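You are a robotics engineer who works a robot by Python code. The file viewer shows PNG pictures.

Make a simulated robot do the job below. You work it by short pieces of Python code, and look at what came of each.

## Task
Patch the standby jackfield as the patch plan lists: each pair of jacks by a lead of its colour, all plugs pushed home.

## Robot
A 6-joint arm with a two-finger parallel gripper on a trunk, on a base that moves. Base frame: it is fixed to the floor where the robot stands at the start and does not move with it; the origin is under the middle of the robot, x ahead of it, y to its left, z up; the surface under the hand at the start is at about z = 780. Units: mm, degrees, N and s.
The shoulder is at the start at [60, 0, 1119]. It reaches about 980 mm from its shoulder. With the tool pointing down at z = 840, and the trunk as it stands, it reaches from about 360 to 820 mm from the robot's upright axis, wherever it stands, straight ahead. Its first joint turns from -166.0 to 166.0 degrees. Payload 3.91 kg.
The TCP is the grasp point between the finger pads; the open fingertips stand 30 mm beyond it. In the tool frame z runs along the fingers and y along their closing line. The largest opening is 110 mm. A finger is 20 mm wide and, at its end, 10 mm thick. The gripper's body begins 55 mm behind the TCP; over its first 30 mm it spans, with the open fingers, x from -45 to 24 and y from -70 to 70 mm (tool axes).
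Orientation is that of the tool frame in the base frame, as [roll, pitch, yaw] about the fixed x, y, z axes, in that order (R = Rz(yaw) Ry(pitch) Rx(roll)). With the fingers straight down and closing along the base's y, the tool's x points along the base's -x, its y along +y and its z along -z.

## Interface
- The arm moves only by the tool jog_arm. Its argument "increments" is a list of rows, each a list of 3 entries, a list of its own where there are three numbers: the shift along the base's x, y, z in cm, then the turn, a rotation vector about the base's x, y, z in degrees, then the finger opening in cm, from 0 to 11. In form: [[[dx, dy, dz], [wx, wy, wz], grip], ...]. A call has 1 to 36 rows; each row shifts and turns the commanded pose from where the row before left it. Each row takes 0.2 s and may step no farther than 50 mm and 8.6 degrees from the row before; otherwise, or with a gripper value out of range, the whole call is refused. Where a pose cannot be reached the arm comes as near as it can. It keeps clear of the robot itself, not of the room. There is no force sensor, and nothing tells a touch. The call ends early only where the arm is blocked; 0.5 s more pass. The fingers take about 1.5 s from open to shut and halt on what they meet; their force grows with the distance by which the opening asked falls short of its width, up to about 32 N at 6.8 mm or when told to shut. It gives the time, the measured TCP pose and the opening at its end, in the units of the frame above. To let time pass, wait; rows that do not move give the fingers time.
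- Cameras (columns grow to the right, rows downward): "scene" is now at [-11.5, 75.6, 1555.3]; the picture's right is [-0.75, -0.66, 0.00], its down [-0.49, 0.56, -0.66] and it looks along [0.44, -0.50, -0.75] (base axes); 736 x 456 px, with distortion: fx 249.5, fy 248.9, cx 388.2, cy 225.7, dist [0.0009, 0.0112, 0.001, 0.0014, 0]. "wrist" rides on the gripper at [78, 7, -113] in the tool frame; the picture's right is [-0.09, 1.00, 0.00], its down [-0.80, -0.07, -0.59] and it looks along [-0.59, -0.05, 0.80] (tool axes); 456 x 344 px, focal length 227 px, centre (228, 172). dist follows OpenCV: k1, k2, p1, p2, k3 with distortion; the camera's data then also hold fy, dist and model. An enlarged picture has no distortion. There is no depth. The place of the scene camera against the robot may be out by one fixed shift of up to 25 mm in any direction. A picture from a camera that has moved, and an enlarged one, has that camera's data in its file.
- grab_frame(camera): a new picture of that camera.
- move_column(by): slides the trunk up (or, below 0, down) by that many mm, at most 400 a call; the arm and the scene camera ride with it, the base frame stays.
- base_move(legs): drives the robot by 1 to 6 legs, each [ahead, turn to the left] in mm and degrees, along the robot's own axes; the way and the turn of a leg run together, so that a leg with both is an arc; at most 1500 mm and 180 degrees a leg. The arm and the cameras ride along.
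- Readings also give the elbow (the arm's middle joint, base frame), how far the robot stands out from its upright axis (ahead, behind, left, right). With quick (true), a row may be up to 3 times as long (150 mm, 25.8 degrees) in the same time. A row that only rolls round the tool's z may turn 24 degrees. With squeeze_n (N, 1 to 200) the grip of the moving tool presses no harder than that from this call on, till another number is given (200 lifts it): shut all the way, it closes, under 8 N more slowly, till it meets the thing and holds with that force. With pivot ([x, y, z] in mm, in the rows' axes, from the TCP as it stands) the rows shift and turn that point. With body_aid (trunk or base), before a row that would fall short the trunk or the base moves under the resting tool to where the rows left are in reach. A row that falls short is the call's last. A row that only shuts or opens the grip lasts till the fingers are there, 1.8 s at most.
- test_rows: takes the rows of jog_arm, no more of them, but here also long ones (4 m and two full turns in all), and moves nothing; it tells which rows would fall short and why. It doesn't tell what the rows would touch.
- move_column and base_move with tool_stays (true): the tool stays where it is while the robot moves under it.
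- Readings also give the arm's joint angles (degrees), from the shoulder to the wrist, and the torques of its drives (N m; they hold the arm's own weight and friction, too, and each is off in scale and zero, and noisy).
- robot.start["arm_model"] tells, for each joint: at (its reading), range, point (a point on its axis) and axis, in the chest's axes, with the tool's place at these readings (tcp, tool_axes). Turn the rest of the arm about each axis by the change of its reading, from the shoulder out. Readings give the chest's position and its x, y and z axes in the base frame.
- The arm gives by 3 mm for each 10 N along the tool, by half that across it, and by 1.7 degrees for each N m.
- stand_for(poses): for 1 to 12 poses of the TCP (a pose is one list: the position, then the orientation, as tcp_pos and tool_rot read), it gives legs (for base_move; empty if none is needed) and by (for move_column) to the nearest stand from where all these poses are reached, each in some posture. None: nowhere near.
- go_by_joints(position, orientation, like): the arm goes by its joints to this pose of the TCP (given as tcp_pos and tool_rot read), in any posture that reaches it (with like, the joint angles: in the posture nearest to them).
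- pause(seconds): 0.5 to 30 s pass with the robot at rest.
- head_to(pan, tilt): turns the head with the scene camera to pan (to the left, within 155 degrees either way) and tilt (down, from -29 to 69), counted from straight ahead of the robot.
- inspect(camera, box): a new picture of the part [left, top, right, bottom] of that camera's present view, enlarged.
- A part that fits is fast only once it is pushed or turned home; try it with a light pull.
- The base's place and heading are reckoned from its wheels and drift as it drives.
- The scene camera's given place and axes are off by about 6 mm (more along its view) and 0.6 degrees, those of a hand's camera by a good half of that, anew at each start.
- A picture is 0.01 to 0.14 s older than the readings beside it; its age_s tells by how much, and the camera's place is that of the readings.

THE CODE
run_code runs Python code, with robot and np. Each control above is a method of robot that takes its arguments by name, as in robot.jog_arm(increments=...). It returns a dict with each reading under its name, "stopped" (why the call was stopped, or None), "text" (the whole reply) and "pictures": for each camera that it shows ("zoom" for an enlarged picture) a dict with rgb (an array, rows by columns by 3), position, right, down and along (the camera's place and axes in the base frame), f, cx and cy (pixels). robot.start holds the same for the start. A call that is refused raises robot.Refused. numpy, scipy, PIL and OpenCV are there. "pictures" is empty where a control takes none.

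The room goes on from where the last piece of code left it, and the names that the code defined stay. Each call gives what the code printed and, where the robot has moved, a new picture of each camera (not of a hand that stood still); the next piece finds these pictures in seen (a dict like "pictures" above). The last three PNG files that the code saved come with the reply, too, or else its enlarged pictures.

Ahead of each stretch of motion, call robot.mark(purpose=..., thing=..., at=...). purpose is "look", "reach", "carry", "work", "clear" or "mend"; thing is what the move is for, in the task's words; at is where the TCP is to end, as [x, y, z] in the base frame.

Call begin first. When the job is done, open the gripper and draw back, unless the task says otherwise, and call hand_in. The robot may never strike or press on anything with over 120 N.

Request:
begin()

```text
The code runs in /workdir/runs/start0.
t: 0.0
tcp_pos: [427.8, 241.6, 1199.7]
tool_rot: [-180.0, 0.1, 180.0]
grip_width: 110.0
joint angles: [-33.4, 6.5, 0.0, 106.1, 0.0, 67.4, 33.4]
joint torques: [-0.03, -11.69, 0.25, -8.57, -0.01, 0.06, -0.01]
elbow: [126.2, 42.1, 1511.8]
trunk travel left (down, up): [-544.0, 66.0]
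robot x, y, heading: [3.1, 0.4, -0.0]
stands out: [481.0, 260.0, 312.0, 263.0]
chest position: [-1.3, -0.2, 1119.6]
chest axes: [[1.0, 0.0, -0.0001], [0.0, 1.0, 0.0], [0.0001, 0.0, 1.0]]
head pan, tilt: [-49.0, 48.5]
at 0 s; pictures: scene, wrist
```

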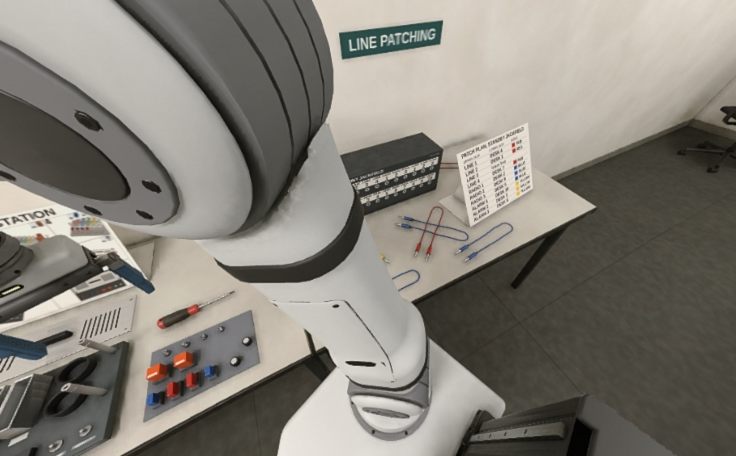

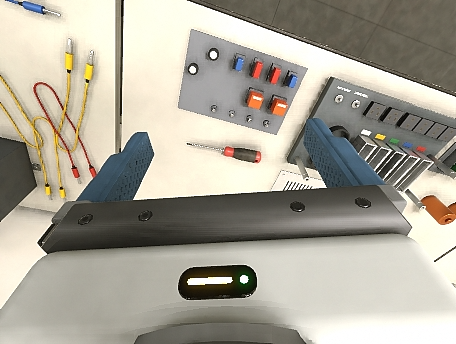

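```python
print({k:v for k,v in robot.start.items() if k not in('pictures','text')})
for k,p in robot.start['pictures'].items():
    print(k,{a:b for a,b in p.items() if a!='rgb'})
r=robot.inspect(camera='scene',box=[440,115,560,235])
r2=robot.inspect(camera='scene',box=[335,120,465,230])
r3=robot.inspect(camera='scene',box=[360,190,520,300])
print(r['text'])
print({a:b for a,b in r['pictures']['zoom'].items() if a!='rgb'}, r['pictures']['zoom']['rgb'].shape)
```

```text
{'stopped': None, 't': 0.0, 'tcp_pos': [427.8, 241.6, 1199.7], 'tool_rot': [-180.0, 0.1, 180.0], 'grip_width': 110.0, 'joint angles': [-33.4, 6.5, 0.0, 106.1, 0.0, 67.4, 33.4], 'joint torques': [-0.03, -11.69, 0.25, -8.57, -0.01, 0.06, -0.01], 'elbow': [126.2, 42.1, 1511.8], 'trunk travel left (down, up)': [-544.0, 66.0], 'robot x, y, heading': [3.1, 0.4, -0.0], 'stands out': [481.0, 260.0, 312.0, 263.0], 'chest position': [-1.3, -0.2, 1119.6], 'chest axes': [[1.0, 0.0, -0.0001], [0.0, 1.0, 0.0], [0.0001, 0.0, 1.0]], 'head pan, tilt': [-49.0, 48.5], 'arm_model': {'at': [-33.37, 6.54, 0.0, 106.1, 0.0, 67.36, 33.37], 'range': [[-164.0, 164.0], [-84.0, 118.0], [0.0, 0.0], [2.0, 147.0], [-164.0, 164.0], [-115.0, 115.0], [-172.0, 172.0]], 'point': [[59.9, 0.0, -159.8], [59.9, -0.1, 0.2], [71.3, 7.5, 119.4], [129.3, 45.6, 393.3], [232.7, 113.8, 382.6], [426.6, 241.5, 285.7], [426.6, 241.5, 215.7]], 'axis': [[0.0001, 0.0, -1.0], [-0.5501, 0.8351, 0.0], [0.0, 0.0, 0.0], [-0.5501, 0.8351, 0.0], [0.7708, 0.5077, -0.3849], [-0.5501, 0.8351, 0.0], [0.0001, 0.0, -1.0]], 'slides': [False, False, False, False, False, False, False], 'tcp': [426.7, 241.5, 80.7], 'tool_axes': [[-1.0, -0.0001, -0.0001], [-0.0001, 1.0, 0.0], [0.0001, 0.0, -1.0]]}}
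scene {'position': array([ -11.5,   75.6, 1555.3]), 'right': array([-7.545e-01, -6.564e-01,  1.000e-04]), 'down': array([-0.4913,  0.5646, -0.6633]), 'along': array([ 0.4353, -0.5004, -0.7484]), 'f': 249.5, 'cx': 388.2, 'cy': 225.7, 'fy': 248.9, 'dist': array([0.0009, 0.0112, 0.001 , 0.0014, 0.    ]), 'model': 'radial', 'age_s': 0.031}
wrist {'position': array([ 349.1,  249.6, 1314.4]), 'right': array([ 0.0889,  0.996 , -0.    ]), 'down': array([ 0.8009, -0.0715,  0.5944]), 'along': array([ 0.5921, -0.0528, -0.8041]), 'f': 227.1, 'cx': 228.0, 'cy': 172.0, 'age_s': 0.042}
3.78 times; it has an f, cx and cy of its own
{'position': array([ -11.5,   75.6, 1555.3]), 'right': array([-7.545e-01, -6.564e-01,  1.000e-04]), 'down': array([-0.4913,  0.5646, -0.6633]), 'along': array([ 0.4353, -0.5004, -0.7484]), 'f': 942.8, 'cx': -52.6, 'cy': 419.1, 'age_s': 0.031} (454, 736, 3)
at 0 s; pictures: 002_zoom.png, 003_zoom.png, 004_zoom.png
```

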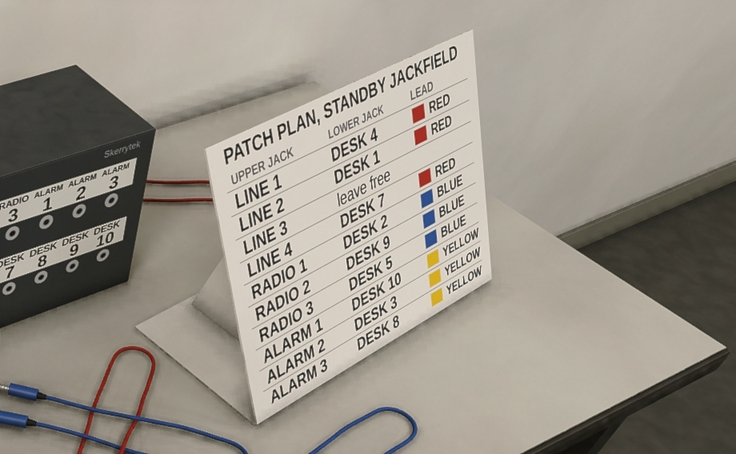

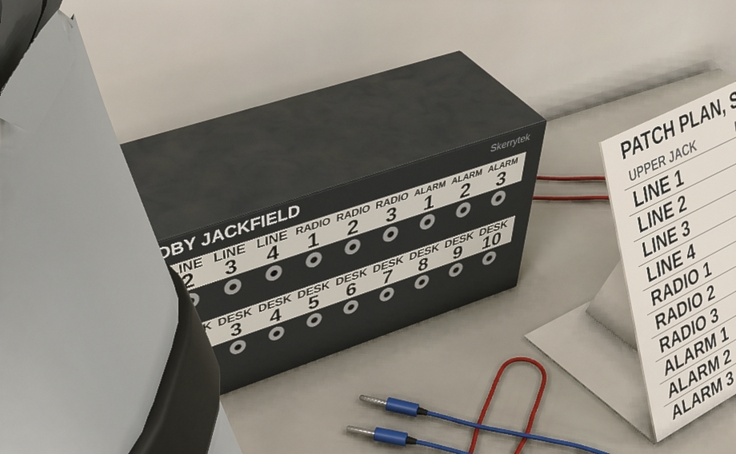

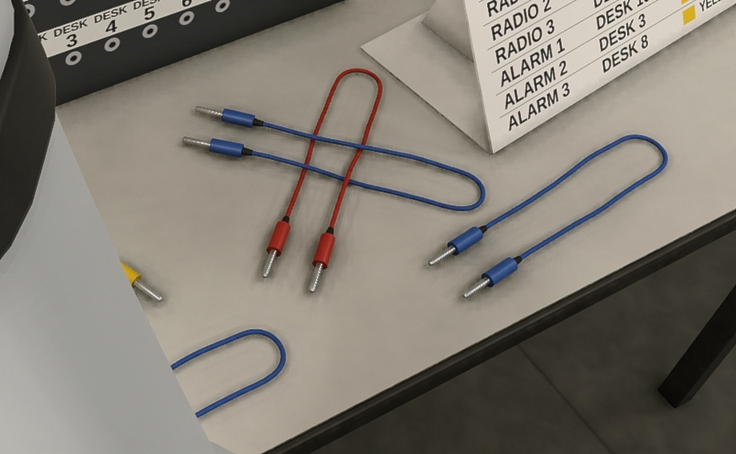

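```python
import cv2, json
from PIL import Image
from scipy.spatial.transform import Rotation as Rot
def ray(p,u,v):
    x=(u-p['cx'])/p['f']; y=(v-p['cy'])/p.get('fy',p['f'])
    if 'dist' in p and p['dist'] is not None:
        K=np.array([[p['f'],0,p['cx']],[0,p.get('fy',p['f']),p['cy']],[0,0,1.]])
        x,y=cv2.undistortPoints(np.array([[[u,v]]],float),K,np.array(p['dist'],float))[0,0]
    d=np.array(p['right'])*x+np.array(p['down'])*y+np.array(p['along'])
    return np.array(p['position'],float),d/np.linalg.norm(d)
def onz(p,u,v,z):
    o,d=ray(p,u,v); return o+d*(z-o[2])/d[2]
def proj(p,X):
    X=np.atleast_2d(np.array(X,float))-p['position']
    c=np.stack([X@p['right'],X@p['down'],X@p['along']],1)
    x=c[:,0]/c[:,2];y=c[:,1]/c[:,2]
    if 'dist' in p and p['dist'] is not None:
        k1,k2,p1,p2,k3=p['dist']; r2=x*x+y*y; g=1+k1*r2+k2*r2**2+k3*r2**3
        x,y=x*g+2*p1*x*y+p2*(r2+2*x*x),y*g+p1*(r2+2*y*y)+2*p2*x*y
    return np.stack([x*p['f']+p['cx'],y*p.get('fy',p['f'])+p['cy']],1).squeeze()
def tri(obs):
    A=np.zeros((3,3));b=np.zeros(3)
    for p,u,v in obs:
        o,d=ray(p,u,v);M=np.eye(3)-np.outer(d,d);A+=M;b+=M@o
    return np.linalg.solve(A,b)
Z1=r['pictures']['zoom'];Z2=r2['pictures']['zoom'];Z3=r3['pictures']['zoom']
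for n,uv in dict(boxBR=(517,286),boxBmid=(222,392)).items(): print(n,onz(Z2,*uv,780))
for n,uv in dict(edge1=(260,452),edge2=(735,208),blue1=(238,117),red=(277,237),blue2=(465,240)).items(): print(n,onz(Z3,*uv,780))
print('corner',onz(Z1,727,348,780))
W0=robot.start['pictures']['wrist']
for uv in [(68,60),(90,68),(48,190),(62,190),(75,172),(92,172),(30,8),(120,10),(120,130),(25,145),(36,187),(200,5),(450,95)]: print(uv,onz(W0,*uv,780))
a=robot.inspect(camera='scene',box=[450,120,545,228])
b=robot.inspect(camera='wrist',box=[0,0,150,230])
c=robot.inspect(camera='scene',box=[0,170,400,456])
```

```text
boxBR [ 420.01664667 -768.94278131  780.        ]
boxBmid [ 557.79868509 -422.67152718  780.        ]
edge1 [ 163.36780145 -252.57721787  780.        ]
edge2 [ -30.1450819  -748.90065064  780.        ]
blue1 [ 402.79971075 -530.78021489  780.        ]
red [ 280.30251646 -433.08889004  780.        ]
blue2 [ 145.82216031 -545.49625016  780.        ]
corner [ -179.7558146  -1129.88647119   780.        ]
(68, 60) [ 414.59848738 -100.70526278  780.        ]
(90, 68) [434.15693289 -60.86409839 780.        ]
(48, 190) [ 762.16696426 -348.97941821  780.        ]
(62, 190) [ 766.03588899 -305.63353485  780.        ]
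(75, 172) [ 702.80155641 -231.44451844  780.        ]
(92, 172) [ 707.2242814  -181.89407871  780.        ]
(30, 8) [ 321.46561131 -127.16634666  780.        ]
(120, 10) [339.74747964  42.71042906 780.        ]
(120, 130) [583.96184261 -50.47076578 780.        ]
(25, 145) [ 604.10061841 -321.3533155   780.        ]
(36, 187) [ 747.25185346 -378.94648627  780.        ]
(200, 5) [345.73750444 196.63247159 780.        ]
(450, 95) [565.62219718 751.81784275 780.        ]
at 0 s; pictures: 005_zoom.png, 006_zoom.png, 007_zoom.png
```

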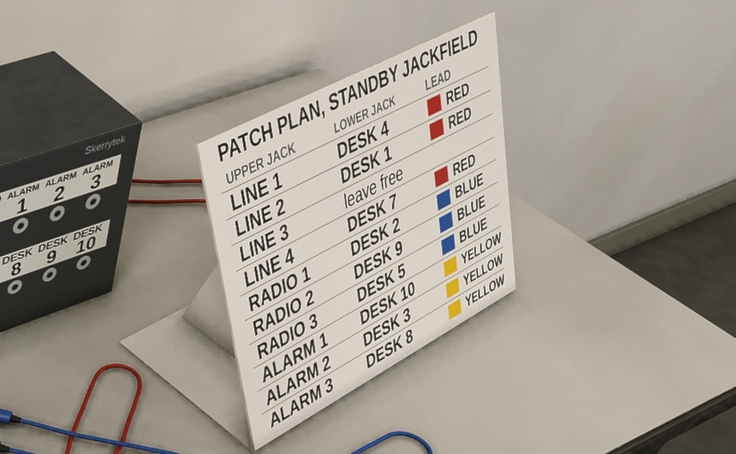

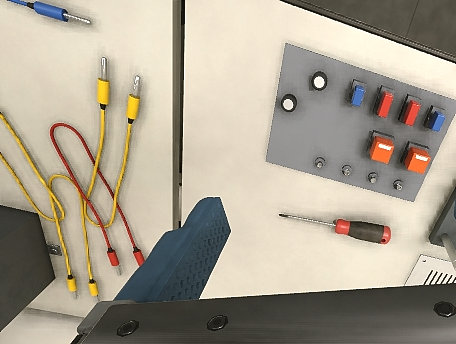

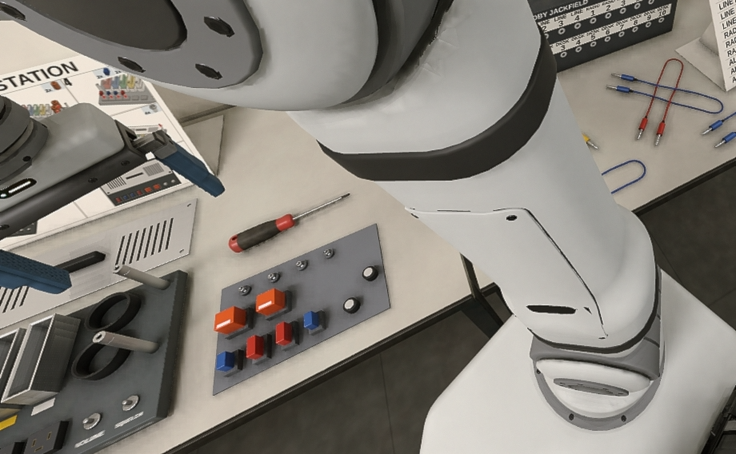

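```python
S0=robot.start['pictures']['scene']
A_=np.array([0.932,-0.363,0]);L_=np.array([0.363,0.932,0])
def al(P): P=np.array(P); return np.round([P@A_,P@L_,P[2]],1)
def onplane(p,u,v,n,d0):
    o,d=ray(p,u,v); return o+d*(d0-o@n)/(d@n)
for n,uv in dict(U10=(497,198),U3=(232,286),D10=(488,258),D3=(237,346),TR=(546,121),TL=(150,238),BR=(517,286)).items(): print(n,al(onplane(Z2,*uv,A_,672)))
for n,uv in dict(red1=(535,179),red2=(610,181),red3=(535,198),red4=(610,198),cardfoot=(525,336),cardBL=(655,441)).items(): print(n,al(onz(Z2,*uv,782)))
print('card BR',al(onz(Z1,492,280,780)), 'corner',al(onz(Z1,727,348,780)),'back corner',al(onz(Z1,320,85,780)))
for n,uv in dict(tip=(195,110),b0=(223,114),b1=(253,121),rel=(263,123),u=(484,190)).items(): print(n,al(onz(Z3,*uv,787)))
for z in (0,300,900):
    print(z,[np.round(onz(S0,*uv,z)) for uv in [(280,440),(335,368),(432,340),(503,403),(515,287),(325,378)]])
a=robot.inspect(camera='scene',box=[240,300,600,456])
```

```text
U10 [ 672.  -516.   916.9]
U3 [ 672.  -211.9  916.8]
D10 [ 672.  -516.4  837.6]
D3 [ 672.  -212.   838.2]
TR [ 672.  -563.2  993.7]
TL [ 672.  -139.2  999.5]
BR [ 672.  -565.5  778.4]
red1 [ 833.6 -706.   782. ]
red2 [ 785.  -789.1  782. ]
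red3 [ 799.7 -681.7  782. ]
red4 [ 755.5 -765.8  782. ]
cardfoot [ 594.7 -521.5  782. ]
cardBL [ 407.3 -547.2  782. ]
card BR [ 458.4 -972.2  780. ] corner [  242.6 -1118.3   780. ] back corner [  926.2 -1114.3   780. ]
tip [ 591.8 -310.5  787. ]
b0 [ 573.4 -333.2  787. ]
b1 [ 550.7 -355.4  787. ]
rel [ 543.5 -363.   787. ]
u [ 369.3 -505.2  787. ]
0 [array([393., 387.,   0.]), array([425.,  22.,   0.]), array([ 104., -452.,    0.]), array([-337., -437.,    0.]), array([ -126., -1110.,     0.]), array([429.,  89.,   0.])]
300 [array([315., 327., 300.]), array([341.,  33., 300.]), array([  82., -350.,  300.]), array([-274., -338.,  300.]), array([-104., -881.,  300.]), array([344.,  86., 300.])]
900 [array([159., 207., 900.]), array([172.,  53., 900.]), array([  37., -146.,  900.]), array([-149., -140.,  900.]), array([ -60., -424.,  900.]), array([174.,  81., 900.])]
at 0 s; pictures: 008_zoom.png
```

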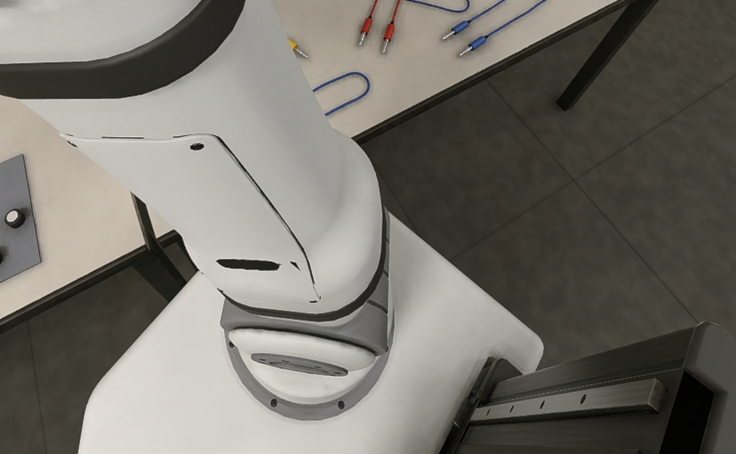

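```python
lib=r'''
import numpy as np, cv2
from PIL import Image
from scipy.spatial.transform import Rotation as Rot, Slerp
from scipy.optimize import least_squares
AM=robot.start['arm_model']
IDX=[0,1,3,4,5,6]
Q0=np.array(AM['at'])[IDX]; QR=np.array(AM['range'])[IDX]
PT=np.array(AM['point'])[IDX]; AX=np.array(AM['axis'])[IDX]; AX=AX/np.linalg.norm(AX,axis=1)[:,None]
TCP0=np.array(AM['tcp']); RT0=np.array(AM['tool_axes']).T
def rv(ax,a):
    x,y,z=ax;c=np.cos(a);s=np.sin(a);C=1-c
    return np.array([[c+x*x*C,x*y*C-z*s,x*z*C+y*s],[y*x*C+z*s,c+y*y*C,y*z*C-x*s],[z*x*C-y*s,z*y*C+x*s,c+z*z*C]])
class St: pass
st=St()
def chest():
    return np.array(st.r['chest position'],float),np.array(st.r['chest axes'],float).T
def fk(q,ch=None,full=False):
    cp,cR=ch if ch is not None else chest()
    R=cR.copy();t=cp.copy();pts=[];axs=[]
    for i in range(6):
        pts.append(R@PT[i]+t);axs.append(R@AX[i])
        Ri=rv(AX[i],np.radians(q[i]-Q0[i])); t=t+R@(PT[i]-Ri@PT[i]); R=R@Ri
    if full: return R@TCP0+t,R@RT0,np.array(pts),np.array(axs)
    return R@TCP0+t,R@RT0
def ik(p,R,q0,ch=None,it=40):
    q=np.array(q0,float)
    for k in range(it):
        P,RR,pts,axs=fk(q,ch,True)
        e=np.r_[(p-P)/300,Rot.from_matrix(R@RR.T).as_rotvec()]
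        if np.linalg.norm(e)<1e-5: break
        J=np.vstack([np.cross(axs,P-pts).T/300,axs.T])
        dq=np.linalg.solve(J.T@J+1e-5*np.eye(6),J.T@e)
        m=np.abs(dq).max()
        if m>0.3: dq*=0.3/m
        q+=np.degrees(dq)
    return q,np.linalg.norm(e)*300
def inlim(q,m=0): return bool(np.all(q>=QR[:,0]+m) and np.all(q<=QR[:,1]-m))
def iks(p,R,ch=None):
    out=[]
    cp,cR=ch if ch is not None else chest()
    w=cR.T@(p-205*R[:,2]-cp); q1=-np.degrees(np.arctan2(w[1],w[0]-60))
    for s in ([0,50,0],[100,50,0],[-100,50,0],[90,40,90],[-90,40,-90],[0,40,170]):
        q,e=ik(p,R,[q1,40,90]+s,ch,80)
        if e<0.5:
            for qq in (q,q*[1,1,1,1,-1,1]+[0,0,0,180,0,180]):
                qq=(qq+180)%360-180
                if qq[2]>0 and not any(np.abs(qq-o).max()<1 for o in out): out.append(qq)
            break
    return out
def eul(e): return Rot.from_euler('xyz',e,degrees=True).as_matrix()
def toeul(R): return Rot.from_matrix(R).as_euler('xyz',degrees=True)
def qnow(): return np.array(st.r['joint angles'])[IDX]
def meas(): return np.array(st.r['tcp_pos'],float),eul(st.r['tool_rot'])
ZZ=np.array([0,0,1.])
def hd(h): return np.array([np.cos(np.radians(h)),np.sin(np.radians(h)),0])
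def toolR(h,tau,roll=0):
    d=hd(h);t=np.radians(tau)
    z=np.sin(t)*d-np.cos(t)*ZZ;x=np.cos(t)*d+np.sin(t)*ZZ
    return rv(d,np.radians(roll))@np.stack([x,np.cross(z,x),z],1)
def ang(Ra,Rb): return np.degrees(Rot.from_matrix(Ra@Rb.T).magnitude())
def dense(wps,blend=40):
    # wps: list of (p,R,grip); straight pieces, corners rounded by smoothing
    P=[];Q=[];G=[]
    for (p0,R0,g0),(p1,R1,g1) in zip(wps[:-1],wps[1:]):
        w=Rot.from_matrix(R1@R0.T).as_rotvec()
        n=max(1,int(np.ceil(max(np.linalg.norm(p1-p0),np.degrees(np.linalg.norm(w))*5.8)/2)))
        for k in range(n):
            s=k/n;P.append(p0+(p1-p0)*s);Q.append(Rot.from_matrix(Rot.from_rotvec(w*s).as_matrix()@R0).as_quat());G.append(g0+(g1-g0)*s)
    P.append(wps[-1][0]);Q.append(Rot.from_matrix(wps[-1][1]).as_quat());G.append(wps[-1][2])
    P=np.array(P,float);Q=np.array(Q);G=np.array(G,float)
    for i in range(1,len(Q)):
        if Q[i]@Q[i-1]<0:Q[i]*=-1
    N=len(P);P2=P.copy();Q2=Q.copy();h=int(blend/2)
    for i in range(N):
        k=min(h,i,N-1-i)
        if k>0:P2[i]=P[i-k:i+k+1].mean(0);Q2[i]=Q[i-k:i+k+1].mean(0)
    return P2,Q2/np.linalg.norm(Q2,axis=1)[:,None],G
def timed(P,Q,G,v=42,v0=12,v1=8,acc=12):
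    Rs=Rot.from_quat(Q)
    ds=np.maximum(np.linalg.norm(np.diff(P,axis=0),axis=1),np.degrees((Rs[1:]*Rs[:-1].inv()).magnitude())*5.85)
    S=np.r_[0,np.cumsum(ds+1e-9)];L=S[-1]
    for n in range(1,400):
        k=np.arange(n);w=np.minimum(v,np.minimum(v0+acc*k,v1+acc*(n-1-k)))
        if w.sum()>=L:break
    s=np.cumsum(w)*L/w.sum();s[-1]=L
    sl=Slerp(S,Rs)
    return [(np.array([np.interp(x,S,P[:,j]) for j in range(3)]),sl(min(x,L)).as_matrix(),float(np.interp(x,S,G))) for x in s]
def path(wps,blend=40,start=None,**kw):
    s=start if start is not None else (st.p,st.R,st.g)
    w=[s]
    for x in wps:
        w.append((np.array(x[0],float),x[1] if x[1] is not None else w[-1][1],x[2] if len(x)>2 and x[2] is not None else w[-1][2]))
    return timed(*dense(w,blend),**kw)
def torows(poses):
    p,R=st.p,st.R;rows=[]
    for P,RR,g in poses:
        rows.append([[float(x) for x in (P-p)/10],[float(x) for x in np.degrees(Rot.from_matrix(RR@R.T).as_rotvec())],float(np.clip(g/10,0,11))]);p,R=P,RR
    return rows
def track(poses,q=None,ch=None):
    q=qnow() if q is None else q;Qs=[];E=[]
    for P,R,g in poses:
        q,e=ik(P,R,q,ch);Qs.append(q);E.append(e)
    return np.array(Qs),np.array(E)
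LOG=[]
def run(poses,**kw):
    for i in range(0,len(poses),36):
        part=poses[i:i+36]
        r=robot.jog_arm(increments=torows(part),**kw);st.r=r
        st.p,st.R,st.g=part[-1]
        P,R=meas()
        if r['stopped'] or np.linalg.norm(P-st.p)>15:
            print('STOP',r['stopped'],r['text']);st.p,st.R=P,R;break
    P,R=meas()
    LOG.append((r['t'],st.p.copy(),st.R.copy(),P,R,r['joint angles'],r['joint torques']))
    print('t',r['t'],'tcp',r['tcp_pos'],'err',np.round(P-st.p,1),np.round(np.degrees(Rot.from_matrix(R@st.R.T).as_rotvec()),2),'grip',r['grip_width'],'q',qnow())
    return r
'''
open('lib.py','w').write(lib);exec(lib)
np.set_printoptions(precision=2,suppress=True,linewidth=160)
st.r=robot.start; st.p,st.R=meas(); st.g=110
HA=-21.3
def T(a,l,z): return a*hd(HA)+l*hd(HA+90)+z*ZZ
def al(P): P=np.array(P,float); return np.stack([P@hd(HA),P@hd(HA+90),P[...,2]],-1)
print(fk(qnow()),al(st.p))
R1=toolR(HA+180,-5)
ps=path([(T(440,-40,1190),R1,60)])
Qs,E=track(ps);print(len(ps),Qs[-1],E.max())
for l in (-125,-300,-516):
    for z in (838,917):
        R=toolR(HA,45);print(l,z,iks(T(652,l,z)-23*R[:,2],R))
print(robot.test_rows(increments=torows(ps))['text'])
```

```text
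(array([ 425.12,  241.38, 1200.56]), array([[-1., -0., -0.],
       [-0.,  1., -0.],
       [ 0.,  0., -1.]])) [ 310.82  380.5  1199.7 ]
14 [ 30.74  -2.15 117.89   0.95  59.33  -9.88] 0.002800880886280753
-125 838 [array([ 39.82,  49.99, 115.5 , 154.55,  31.51,   8.76]), array([  39.82,   49.99,  115.5 ,  -25.45,  -31.51, -171.24])]
-125 917 [array([ 39.82,  39.32, 118.05, 147.08,  24.41,  17.2 ]), array([  39.82,   39.32,  118.05,  -32.92,  -24.41, -162.8 ])]
-300 838 [array([ 57.67,  55.07,  99.67, 116.97,  28.06,  32.53]), array([  57.67,   55.07,   99.67,  -63.03,  -28.06, -147.47])]
-300 917 [array([ 57.67,  45.78, 102.12, 104.28,  25.63,  46.73]), array([  57.67,   45.78,  102.12,  -75.72,  -25.63, -133.27])]
-516 838 [array([72.23, 70.68, 60.87, 66.95, 36.62, 76.88]), array([  72.23,   70.68,   60.87, -113.05,  -36.62, -103.12])]
-516 917 [array([72.23, 62.73, 64.02, 61.35, 38.72, 83.95]), array([  72.23,   62.73,   64.02, -118.65,  -38.72,  -96.05])]
every row is in reach
at 0 s; pictures: scene, wrist
```

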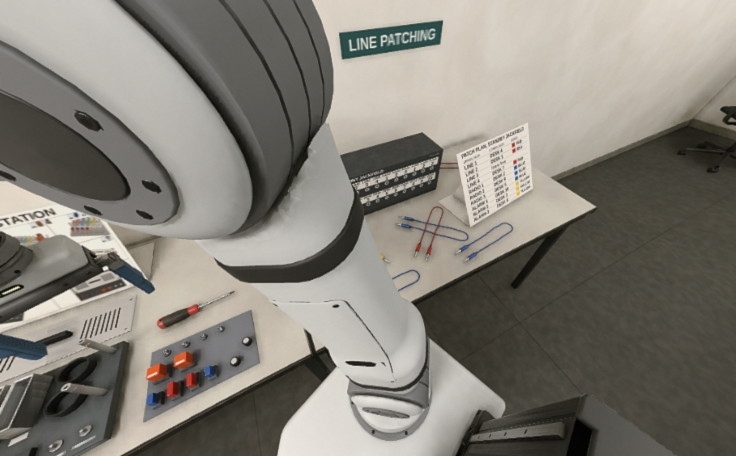

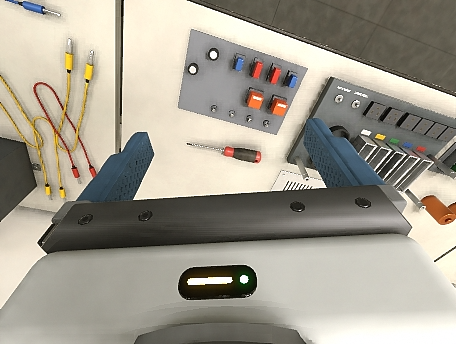

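```python
lib2=r'''
import time
def mosaic(cam,box,s):
    W,H=(456,344) if cam=='wrist' else (736,454)
    FW,FH=(456,344) if cam=='wrist' else (736,456)
    l,t,r,b=box;tw,th=W/s,H/s
    nx=max(1,int(np.ceil((r-l)/(tw-2)-0.03)));ny=max(1,int(np.ceil((b-t)/(th-2)-0.03)))
    base=robot.start['pictures'][cam];f=base['f']*s;cx=(base['cx']-l)*s;cy=(base['cy']-t)*s
    out=np.zeros((int((b-t)*s),int((r-l)*s),3),np.uint8)
    for j in range(ny):
        for i in range(nx):
            x=l+(r-l-tw)*(i/(nx-1) if nx>1 else .5);y=t+(b-t-th)*(j/(ny-1) if ny>1 else .5)
            x=min(max(x,0),FW-tw);y=min(max(y,0),FH-th)
            z=robot.inspect(camera=cam,box=[x,y,x+tw,y+th])['pictures']['zoom']
            k=f/z['f'];M=np.array([[k,0,cx-k*z['cx']+(k-1)*.5],[0,k,cy-k*z['cy']+(k-1)*.5]])
            w=cv2.warpAffine(z['rgb'],M,out.shape[1::-1],flags=cv2.INTER_LINEAR,borderMode=cv2.BORDER_REPLICATE)
            m=cv2.warpAffine(np.ones(z['rgb'].shape[:2],np.uint8),M,out.shape[1::-1],flags=cv2.INTER_NEAREST)>0
            out[m]=w[m]
    p=dict(rgb=out,f=f,cx=cx,cy=cy,position=np.array(z['position']),right=np.array(z['right']),down=np.array(z['down']),along=np.array(z['along']),cam=cam)
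    p['tcp'],p['R']=meas();p['cmd']=(st.p.copy(),st.R.copy());p['q']=qnow()
    return p
def show(p,name='v.png',crop=None,k=1,pts=None,grid=None):
    im=(p['rgb'] if isinstance(p,dict) else p).copy();x0=y0=0
    if crop is not None:
        x0,y0,x1,y1=[int(c) for c in crop];x0=max(x0,0);y0=max(y0,0);im=im[y0:y1,x0:x1]
    im=np.ascontiguousarray(cv2.resize(im,None,fx=k,fy=k,interpolation=cv2.INTER_CUBIC if k>1 else cv2.INTER_AREA))
    if grid:
        for x in range((x0//grid+1)*grid,int(x0+im.shape[1]/k),grid):
            X=int((x-x0)*k);cv2.line(im,(X,0),(X,8),(255,0,255),1);cv2.putText(im,str(x),(X-14,20),0,.4,(255,0,255),1)
        for y in range((y0//grid+1)*grid,int(y0+im.shape[0]/k),grid):
            Y=int((y-y0)*k);cv2.line(im,(0,Y),(8,Y),(255,0,255),1);cv2.putText(im,str(y),(10,Y+4),0,.4,(255,0,255),1)
    if pts is not None:
        for u,v in np.atleast_2d(pts):
            cv2.drawMarker(im,(int((u-x0)*k),int((v-y0)*k)),(0,255,0),cv2.MARKER_CROSS,7,1)
    Image.fromarray(im).save(name)
'''
open('lib2.py','w').write(lib2);exec(lib2)
t0=time.time()
V0=mosaic('wrist',[0,0,456,228],3);print(time.time()-t0)
show(V0,'v.png')
```

```text
7.836905241012573
at 0 s; pictures: v.png
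```

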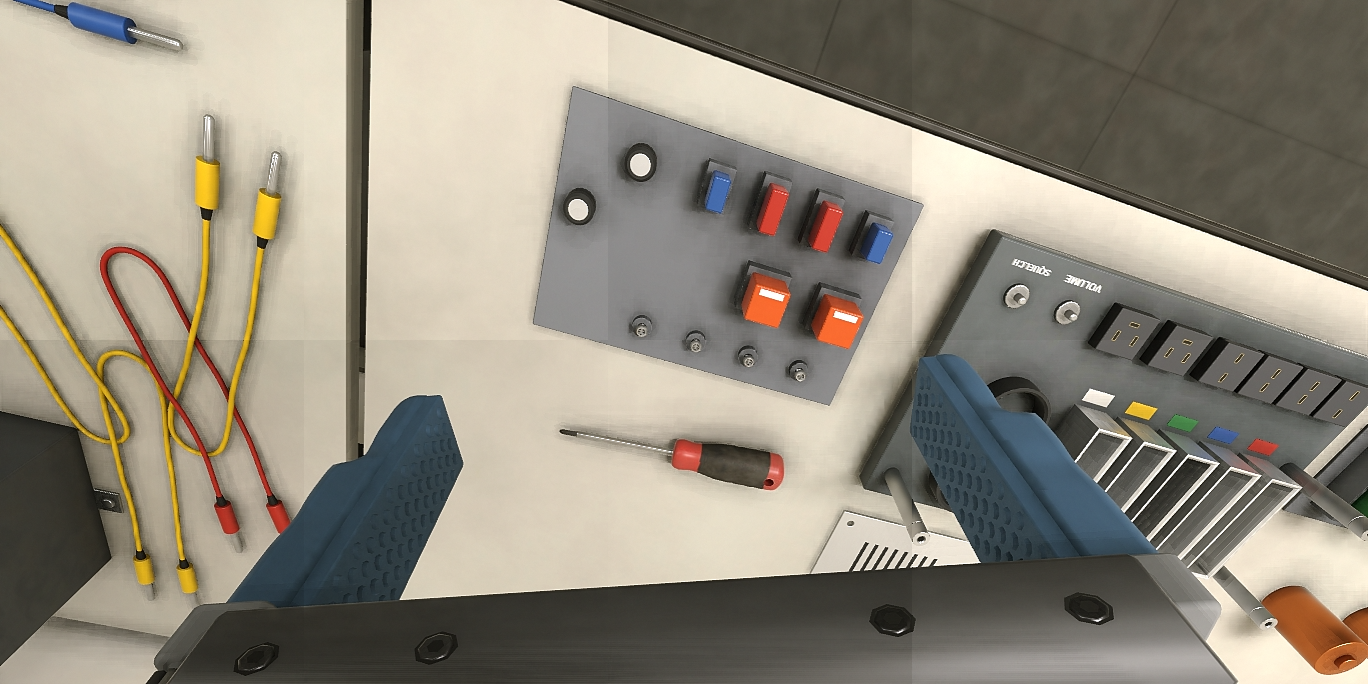

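```python
R1=toolR(HA+180,-5)
robot.mark(purpose='reach',thing='red lead for LINE 1 - DESK 4',at=list(T(440,-40,1190)))
r=run(path([(T(440,-40,1190),R1,60)]))
V1=mosaic('wrist',[0,0,456,228],3)
show(V1,'v.png')
```

```text
t 3.4 tcp [394.9, -198.9, 1189.0] err [-0.5 -1.8 -1. ] [0.17 0.15 0.01] grip 60.0 q [ 31.2  -2.2 118.    1.1  59.5 -10.5]
at 3 s; pictures: scene, wrist, v.png
```

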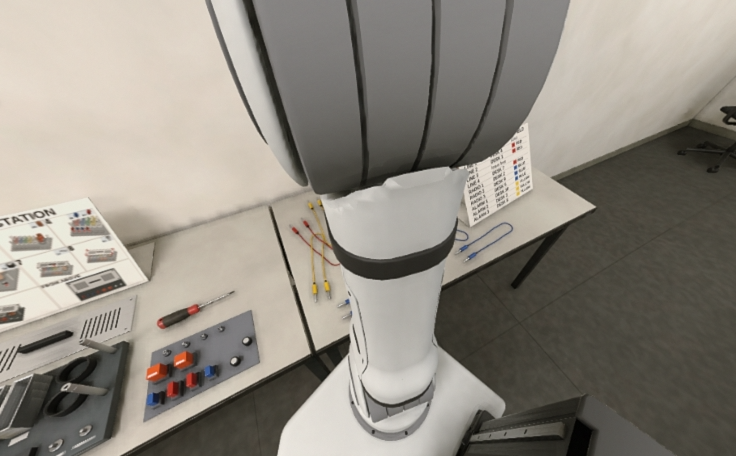

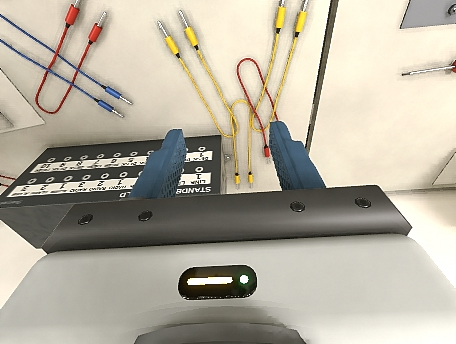

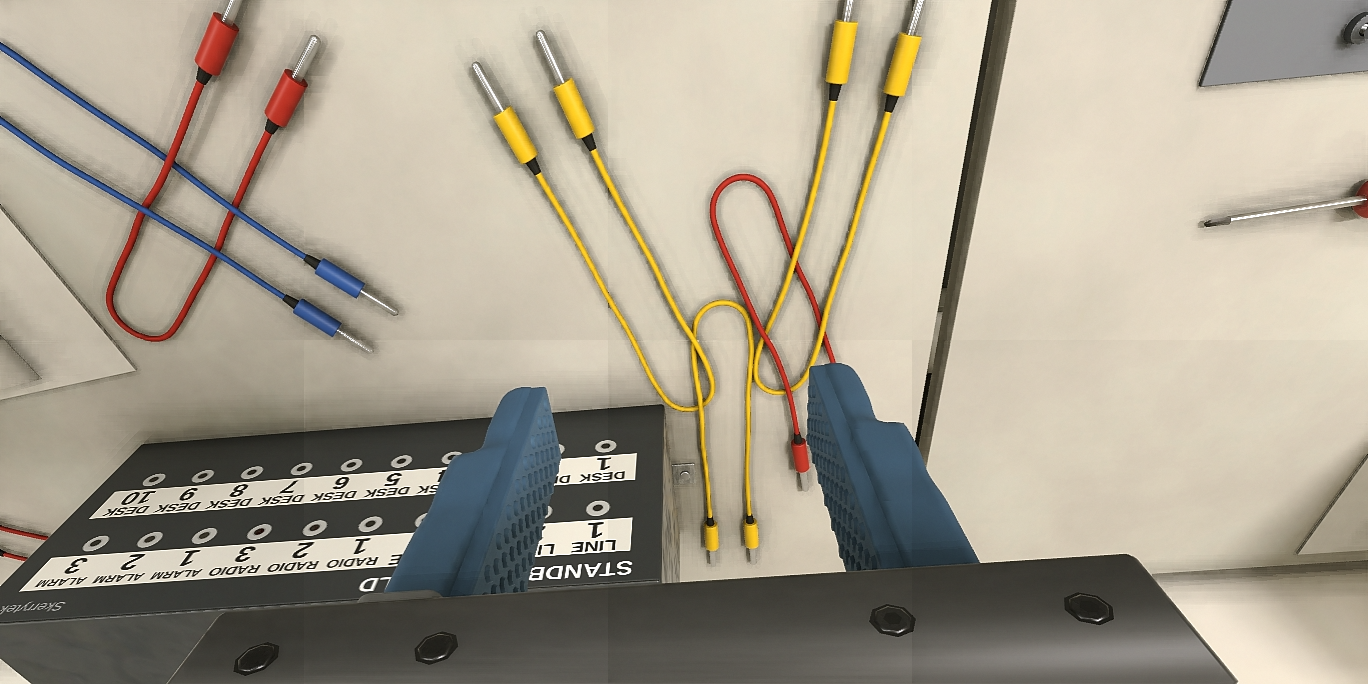

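```python
V1a=mosaic('wrist',[0,0,150,125],6)
V1b=mosaic('wrist',[145,0,325,195],6)
V1c=mosaic('wrist',[0,130,240,210],6)
show(V1a,'a.png',grid=100);show(V1b,'b.png',grid=100);show(V1c,'c.png',grid=100)
S1=mosaic('scene',[270,185,360,330],6)
```

```text
at 3 s; pictures: a.png, b.png, c.png
```

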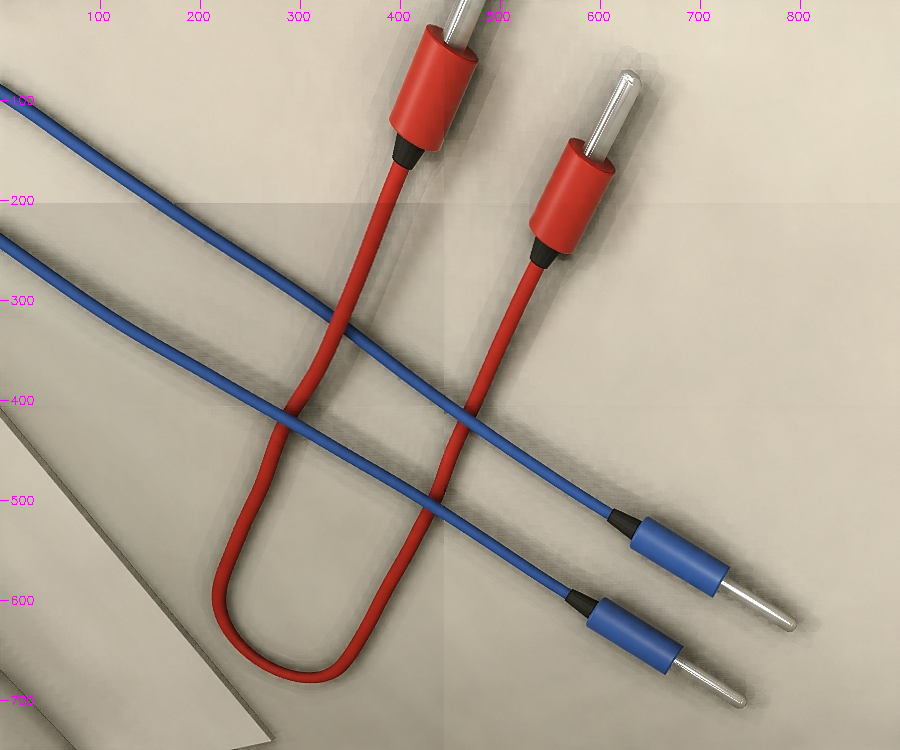

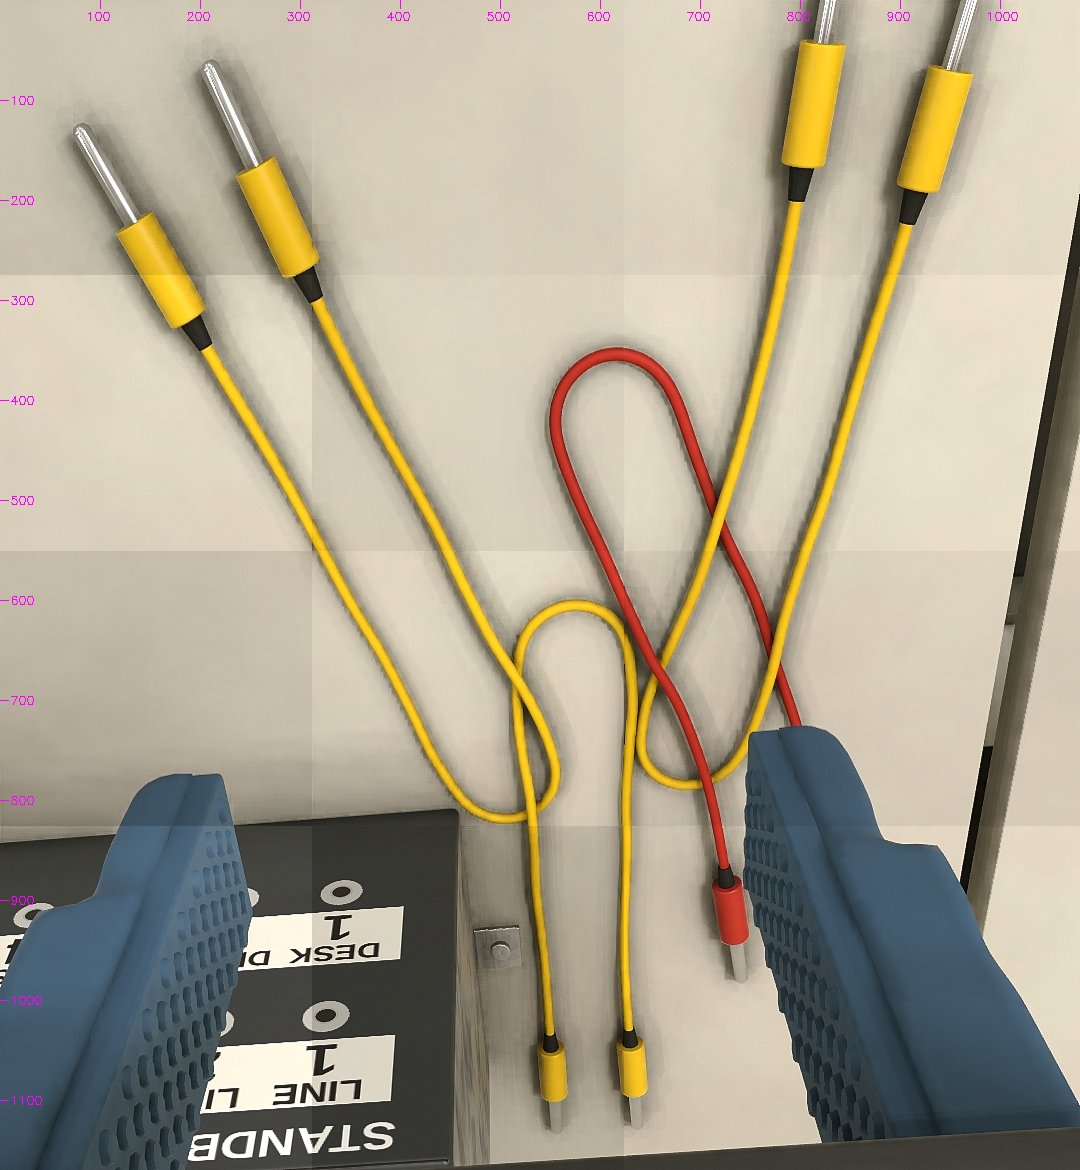

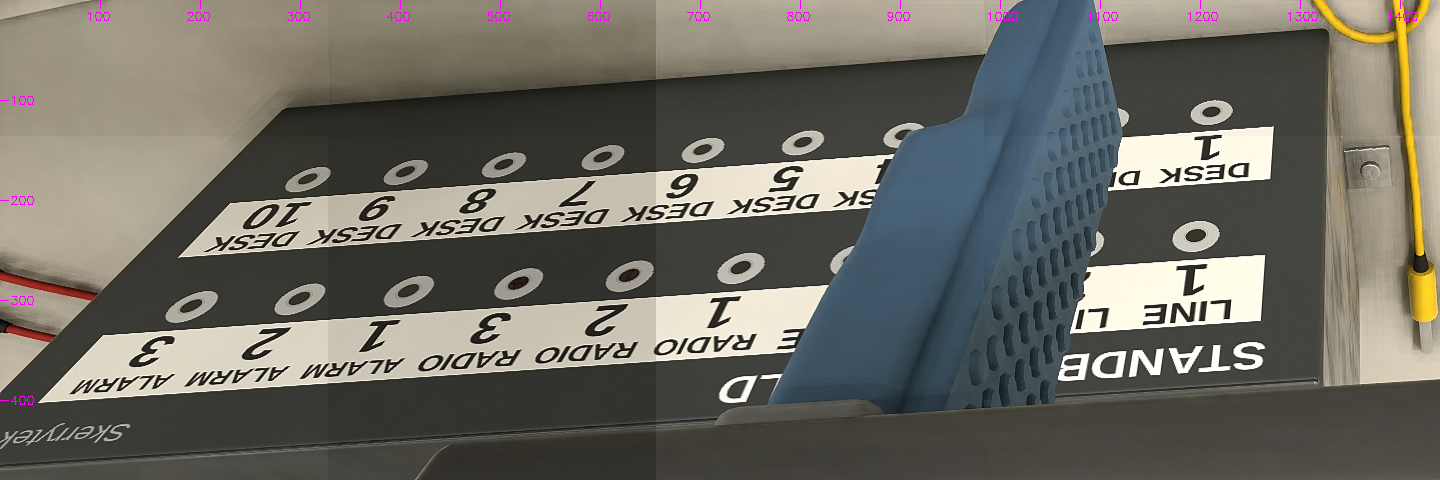

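```python
pairs=dict(y1Lf=((207,159),(823,42)),y1Lb=((206,208),(803,166)),y1Rf=((271,193),(951,69)),y1Rb=((264,238),(918,190)),bolt=((108,502),(501,952)),y2Lb=((141,558),(552,1047)),y2Lf=((146,584),(554,1099)),y2Rb=((185,567),(630,1042)),y2Rf=((190,593),(635,1093)),rb=((224,505),(727,884)),rf=((231,533),(735,940)))
for n,(a,b) in pairs.items():
    X=tri([(V0,*a),(V1b,*b)]);print(n,al(X),proj(V0,X)-a,proj(V1b,X)-b)
for n,(a,b) in dict(b1tipA=((195,110),(744,703)),b1A_f=((223,114),(676,659)),b1A_b=((253,121),(596,610)),b1B_f=((210,146),(722,582)),b1B_b=((243,151),(640,530)),redtip=((266,277),(632,72))).items():
    X=tri([(Z3,*a),(V1a,*b)]);print(n,al(X),proj(Z3,X)-a,proj(V1a,X)-b)
for n,(a,b) in dict(U10=((497,198),(192,306)),D10=((488,258),(308,179)),U5=((313,259),(741,268)),D5=((313,320),(803,142)),BR=((517,286),(286,108))).items():
    X=tri([(Z2,*a),(V1c,*b)]);print(n,al(X),proj(Z2,X)-a,proj(V1c,X)-b)
print(al(onz(V1c,286,108,780)),al(onz(V1c,1327,29,780)))
print('hidden red',al(onz(V1c,5,325,787)),al(onz(V1c,50,336,783)),al(onz(V1c,0,277,783)),al(onz(V1c,95,297,783)))
```

```text
y1Lf [406.89  65.04 787.67] [0.75 2.64] [-1.28 -5.99]
y1Lb [439.65  61.03 788.92] [0.25 0.89] [-0.49 -1.84]
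y1Rf [417.71 105.34 786.1 ] [0.46 1.92] [-0.83 -4.41]
y1Rb [450.12  98.87 787.6 ] [0.1  0.39] [-0.23 -0.72]
bolt [747.8  -61.79 786.38] [-0.01  1.34] [-0.76 -2.46]
y2Lb [809.37 -41.06 789.61] [ 0.04 -0.07] [-0.    0.26]
y2Lf [845.87 -42.16 789.65] [ 0.06 -0.25] [0.08 0.6 ]
y2Rb [812.16  -1.86 787.25] [ 0.06 -0.3 ] [0.11 0.71]
y2Rf [846.28  -0.12 789.55] [ 0.11 -0.67] [0.29 1.42]
rb [719.15  44.18 786.87] [0.02 0.38] [-0.27 -0.64]
rf [750.68  48.53 789.02] [ 0.04 -0.11] [0.   0.35]
b1tipA [ 605.65 -317.2   769.  ] [-1.17  1.14] [-3.76  1.75]
b1A_f [ 582.13 -336.25  773.91] [-2.13  2.22] [-7.35  3.4 ]
b1A_b [ 558.96 -358.96  773.92] [-1.96  2.21] [-7.15  3.51]
b1B_f [ 553.1  -305.12  770.29] [-1.44  1.31] [-4.75  1.85]
b1B_b [ 530.34 -329.51  771.03] [-2.39  2.33] [-8.46  3.34]
redtip [ 389.11 -268.94  770.76] [-3.16  2.35] [-11.69   2.03]
U10 [ 683.22 -524.83  904.01] [-0.38  2.22] [-3.31  5.45]
D10 [ 681.37 -523.25  825.53] [-0.65  2.02] [-3.62  4.43]
U5 [ 683.32 -303.3   904.44] [-1.24  2.24] [-5.05  4.65]
D5 [ 678.69 -300.31  828.86] [-1.33  1.54] [-4.42  2.68]
BR [ 685.23 -576.11  760.61] [-0.92  2.43] [-4.66  4.99]
[ 670.78 -552.69  780.  ] [672.9  -74.51 780.  ]
hidden red [ 782.2  -770.38  787.  ] [ 795.31 -758.97  783.  ] [ 753.83 -753.87  783.  ] [ 771.28 -716.49  783.  ]
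at 3 s; pictures: none, as the robot has not moved
```

```python
def camR(p): return np.stack([p['right'],p['down'],p['along']],1)
for V in (V0,V1):
    print('rel meas',V['R'].T@(V['position']-V['tcp']),'rel cmd',V['cmd'][1].T@(V['position']-V['cmd'][0]),'f',V['f'])
    print(np.round(V['R'].T@camR(V),4).T.ravel(),np.round(V['cmd'][1].T@camR(V),4).T.ravel())
print(fk(qnow())[0],meas()[0],st.r['chest position'],st.r['robot x, y, heading'])
# nominal fingertip corners in the present view
def tp(V,x): return V['tcp']+V['R']@np.array(x,float)
F1=mosaic('wrist',[130,110,330,200],6)
pts=[proj(F1,tp(F1,(x,s*y,30))) for s in (-1,1) for y in (30,40) for x in (-10,10)]
show(F1,'a.png',pts=pts,grid=100)
print(np.array(pts))
print(robot.inspect(camera='wrist',box=[100,100,176,157])['pictures']['zoom']['f'])
```

```text
rel meas [  78.5     8.   -114.84] rel cmd [  78.5     8.   -114.84] f 681.3
[-0.09  1.    0.   -0.8  -0.07 -0.59 -0.59 -0.05  0.81] [-0.09  1.    0.   -0.8  -0.07 -0.59 -0.59 -0.05  0.81]
rel meas [  78.83    7.92 -114.38] rel cmd [  78.34    5.85 -113.66] f 681.3
[-0.09  1.   -0.   -0.8  -0.07 -0.6  -0.59 -0.05  0.8 ] [-0.09  1.   -0.   -0.8  -0.07 -0.59 -0.59 -0.05  0.81]
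[ 392.71 -198.75 1189.67] [ 394.9 -198.9 1189. ] [-1.5, -0.2, 1119.6] [3.1, 0.4, -0.0]
[[345.8  274.03]
 [312.86 129.33]
 [267.18 279.92]
 [228.47 136.12]
 [827.44 237.97]
 [830.58  87.72]
 [909.4  231.83]
 [918.82  80.63]]
1362.5
at 3 s; pictures: a.png
```

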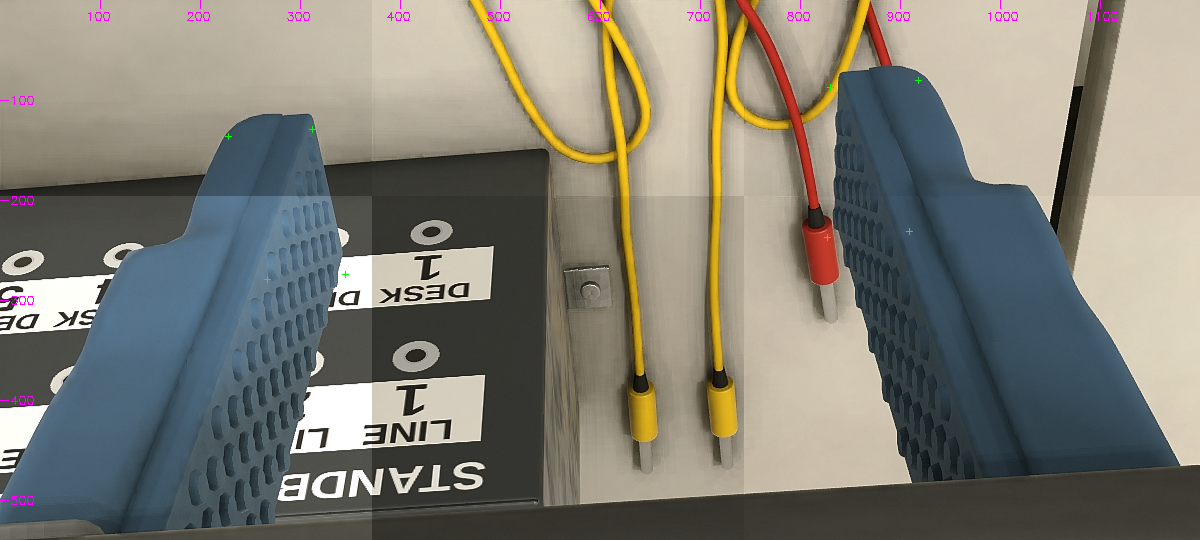

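```python
lib3=r'''
from scipy import ndimage as ndi
# calibration: correction of the camera in its own axes (shift mm, turn deg)
cal=St();cal.c=np.zeros(6)
def camR(p): return np.stack([p['right'],p['down'],p['along']],1)
def C(p,c=None):
    if p.get('cam','wrist')!='wrist':return p
    c=cal.c if c is None else c
    R=camR(p);U,_,Vt=np.linalg.svd(R);R=U@Vt
    R2=R@Rot.from_rotvec(np.radians(c[3:])).as_matrix()
    q=dict(p);q['position']=p['position']+R@c[:3];q['right'],q['down'],q['along']=R2.T
    q['cx']=p['cx']-.5;q['cy']=p['cy']-.5
    return q
# jack grid: D1 x,y,z ; heading of the insertion ; pitch ; row gap
def jack(name,G=None):
    G=cal.G if G is None else G
    i=int(name[1:])-1
    return G[:3]-hd(G[3]+90)*G[4]*i+ZZ*G[5]*(name[0]=='U')
JN=[r+str(i) for r in 'DU' for i in range(1,11)]
def rect(p,O,ex,ey,hx,hy,res=0.1):
    xs=np.arange(-hx,hx+1e-6,res);ys=np.arange(-hy,hy+1e-6,res)
    X=O+xs[None,:,None]*ex+ys[:,None,None]*ey
    uv=proj(p,X.reshape(-1,3)).reshape(len(ys),len(xs),2).astype(np.float32)
    return cv2.remap(p['rgb'],uv[...,0],uv[...,1],cv2.INTER_LINEAR),xs,ys
def fitcirc(P):
    w=np.ones(len(P),bool)
    for k in range(6):
        A=np.c_[2*P[w],np.ones(w.sum())];s=np.linalg.lstsq(A,(P[w]**2).sum(1),rcond=None)[0]
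        r=np.sqrt(s[2]+s[0]**2+s[1]**2);e=np.abs(np.linalg.norm(P-s[:2],axis=1)-r)
        w=e<max(0.25,np.percentile(e,60))
    return s[:2],r,(e<0.3).mean()
def findjack(V,name,RO=8.0,sr=8):
    p=C(V);O=jack(name);ex=-hd(cal.G[3]+90);ey=-ZZ
    if (O-p['position'])@p['along']<30:return None
    uv=proj(p,O);H,W=p['rgb'].shape[:2]
    if not(0<uv[0]<W and 0<uv[1]<H):return None
    im,xs,ys=rect(p,O,ex,ey,sr+12,sr+12,0.1);g=im.astype(np.float32).min(2)
    yy,xx=np.mgrid[-100:101,-100:101]/10;rr=np.hypot(xx,yy)
    t=((rr<RO)&(rr>3.5)).astype(np.float32);m=(rr<RO+2).astype(np.float32)
    sc=cv2.matchTemplate(g,t,cv2.TM_CCOEFF_NORMED,mask=m);sc[~np.isfinite(sc)]=-1;sc[sc>1.001]=-1
    j,i=np.unravel_index(sc.argmax(),sc.shape);c=np.array([xs[i+100],ys[j+100]])
    gs=cv2.GaussianBlur(g,(0,0),1.5);P=[];Pi=[]
    for a in np.arange(0,360,5):
        d=np.array([np.cos(np.radians(a)),np.sin(np.radians(a))])
        for lo,hi,sg,L in((RO-1.7,RO+1.7,-1,P),(2,5.2,1,Pi)):
            r=np.arange(lo,hi,.05);q=(c+r[:,None]*d-[xs[0],ys[0]])*10
            v=sg*np.gradient(ndi.map_coordinates(gs,[q[:,1],q[:,0]],order=1));k=v.argmax()
            L.append(c+r[k]*d)
    co,ro,fo=fitcirc(np.array(P));ci,ri,fi=fitcirc(np.array(Pi))
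    X=O+ex*co[0]+ey*co[1]
    return dict(name=name,uv=proj(p,X),off=co,ro=ro,fo=fo,ci=ci,ri=ri,fi=fi,sc=sc.max(),im=im,X=X)
def findjacks(V,names=JN,verbose=True,**kw):
    out=[]
    for n in names:
        j=findjack(V,n,**kw)
        if j is None:continue
        ok=j['sc']>0.7 and j['fo']>0.6
        if verbose and j['sc']>0.5:print(n,'ok' if ok else '--','off',j['off'],'ro %.2f %.2f'%(j['ro'],j['fo']),'inner',j['ci']-j['off'],'%.2f %.2f sc %.2f'%(j['ri'],j['fi'],j['sc']))
        if ok:out.append(j)
    return out
'''
open('lib3.py','w').write(lib3);exec(lib3)
D1=onplane(C(V1c),1211,112,hd(HA),672);U1=onplane(C(V1c),1196,236,hd(HA),672);D10=onplane(C(V1c),308,179,hd(HA),671)
print(al(D1),al(U1),al(D10))
cal.G=np.r_[D1,HA,np.linalg.norm(D10-D1)/9,U1[2]-D1[2]]
J1=findjacks(V1c)
show(np.hstack([j['im'] for j in J1[:4]]),'a.png')
```

```text
[ 672.   -121.33  838.21] [ 672.   -120.92  916.29] [ 671.   -507.57  837.75]
D1 ok off [-0.03 -0.03] ro 8.62 0.96 inner [0.11 0.42] 3.64 1.00 sc 0.78
D4 -- off [0.05 0.67] ro 8.51 0.74 inner [0.61 0.41] 3.37 0.62 sc 0.66
D5 ok off [0.26 0.84] ro 8.54 0.99 inner [0.18 0.53] 3.64 1.00 sc 0.80
D6 ok off [0.31 1.08] ro 8.58 0.99 inner [0.32 0.47] 3.68 0.93 sc 0.78
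D7 ok off [0.69 1.34] ro 8.57 0.97 inner [0.3  0.44] 3.66 1.00 sc 0.78
D8 ok off [0.97 1.49] ro 8.66 0.93 inner [0.36 0.48] 3.71 0.94 sc 0.76
D9 ok off [1.24 1.67] ro 8.59 0.94 inner [0.45 0.54] 3.71 0.94 sc 0.78
D10 ok off [1.63 1.94] ro 8.66 0.96 inner [0.43 0.51] 3.69 0.96 sc 0.76
U1 ok off [-0.21  0.14] ro 8.70 1.00 inner [0.11 0.43] 3.70 1.00 sc 0.75
U5 ok off [-0.1   0.78] ro 8.64 0.99 inner [0.26 0.46] 3.66 1.00 sc 0.77
U6 ok off [-0.02  0.93] ro 8.63 1.00 inner [0.42 0.43] 3.67 1.00 sc 0.76
U7 ok off [0.29 1.12] ro 8.64 0.97 inner [0.36 0.42] 3.70 0.97 sc 0.76
U8 ok off [0.49 1.3 ] ro 8.71 0.99 inner [0.46 0.48] 3.69 0.99 sc 0.74
U9 ok off [0.74 1.4 ] ro 8.63 0.96 inner [0.51 0.48] 3.68 0.99 sc 0.75
U10 ok off [1.09 1.61] ro 8.76 0.99 inner [0.59 0.44] 3.71 0.97 sc 0.73
at 3 s; pictures: a.png
```

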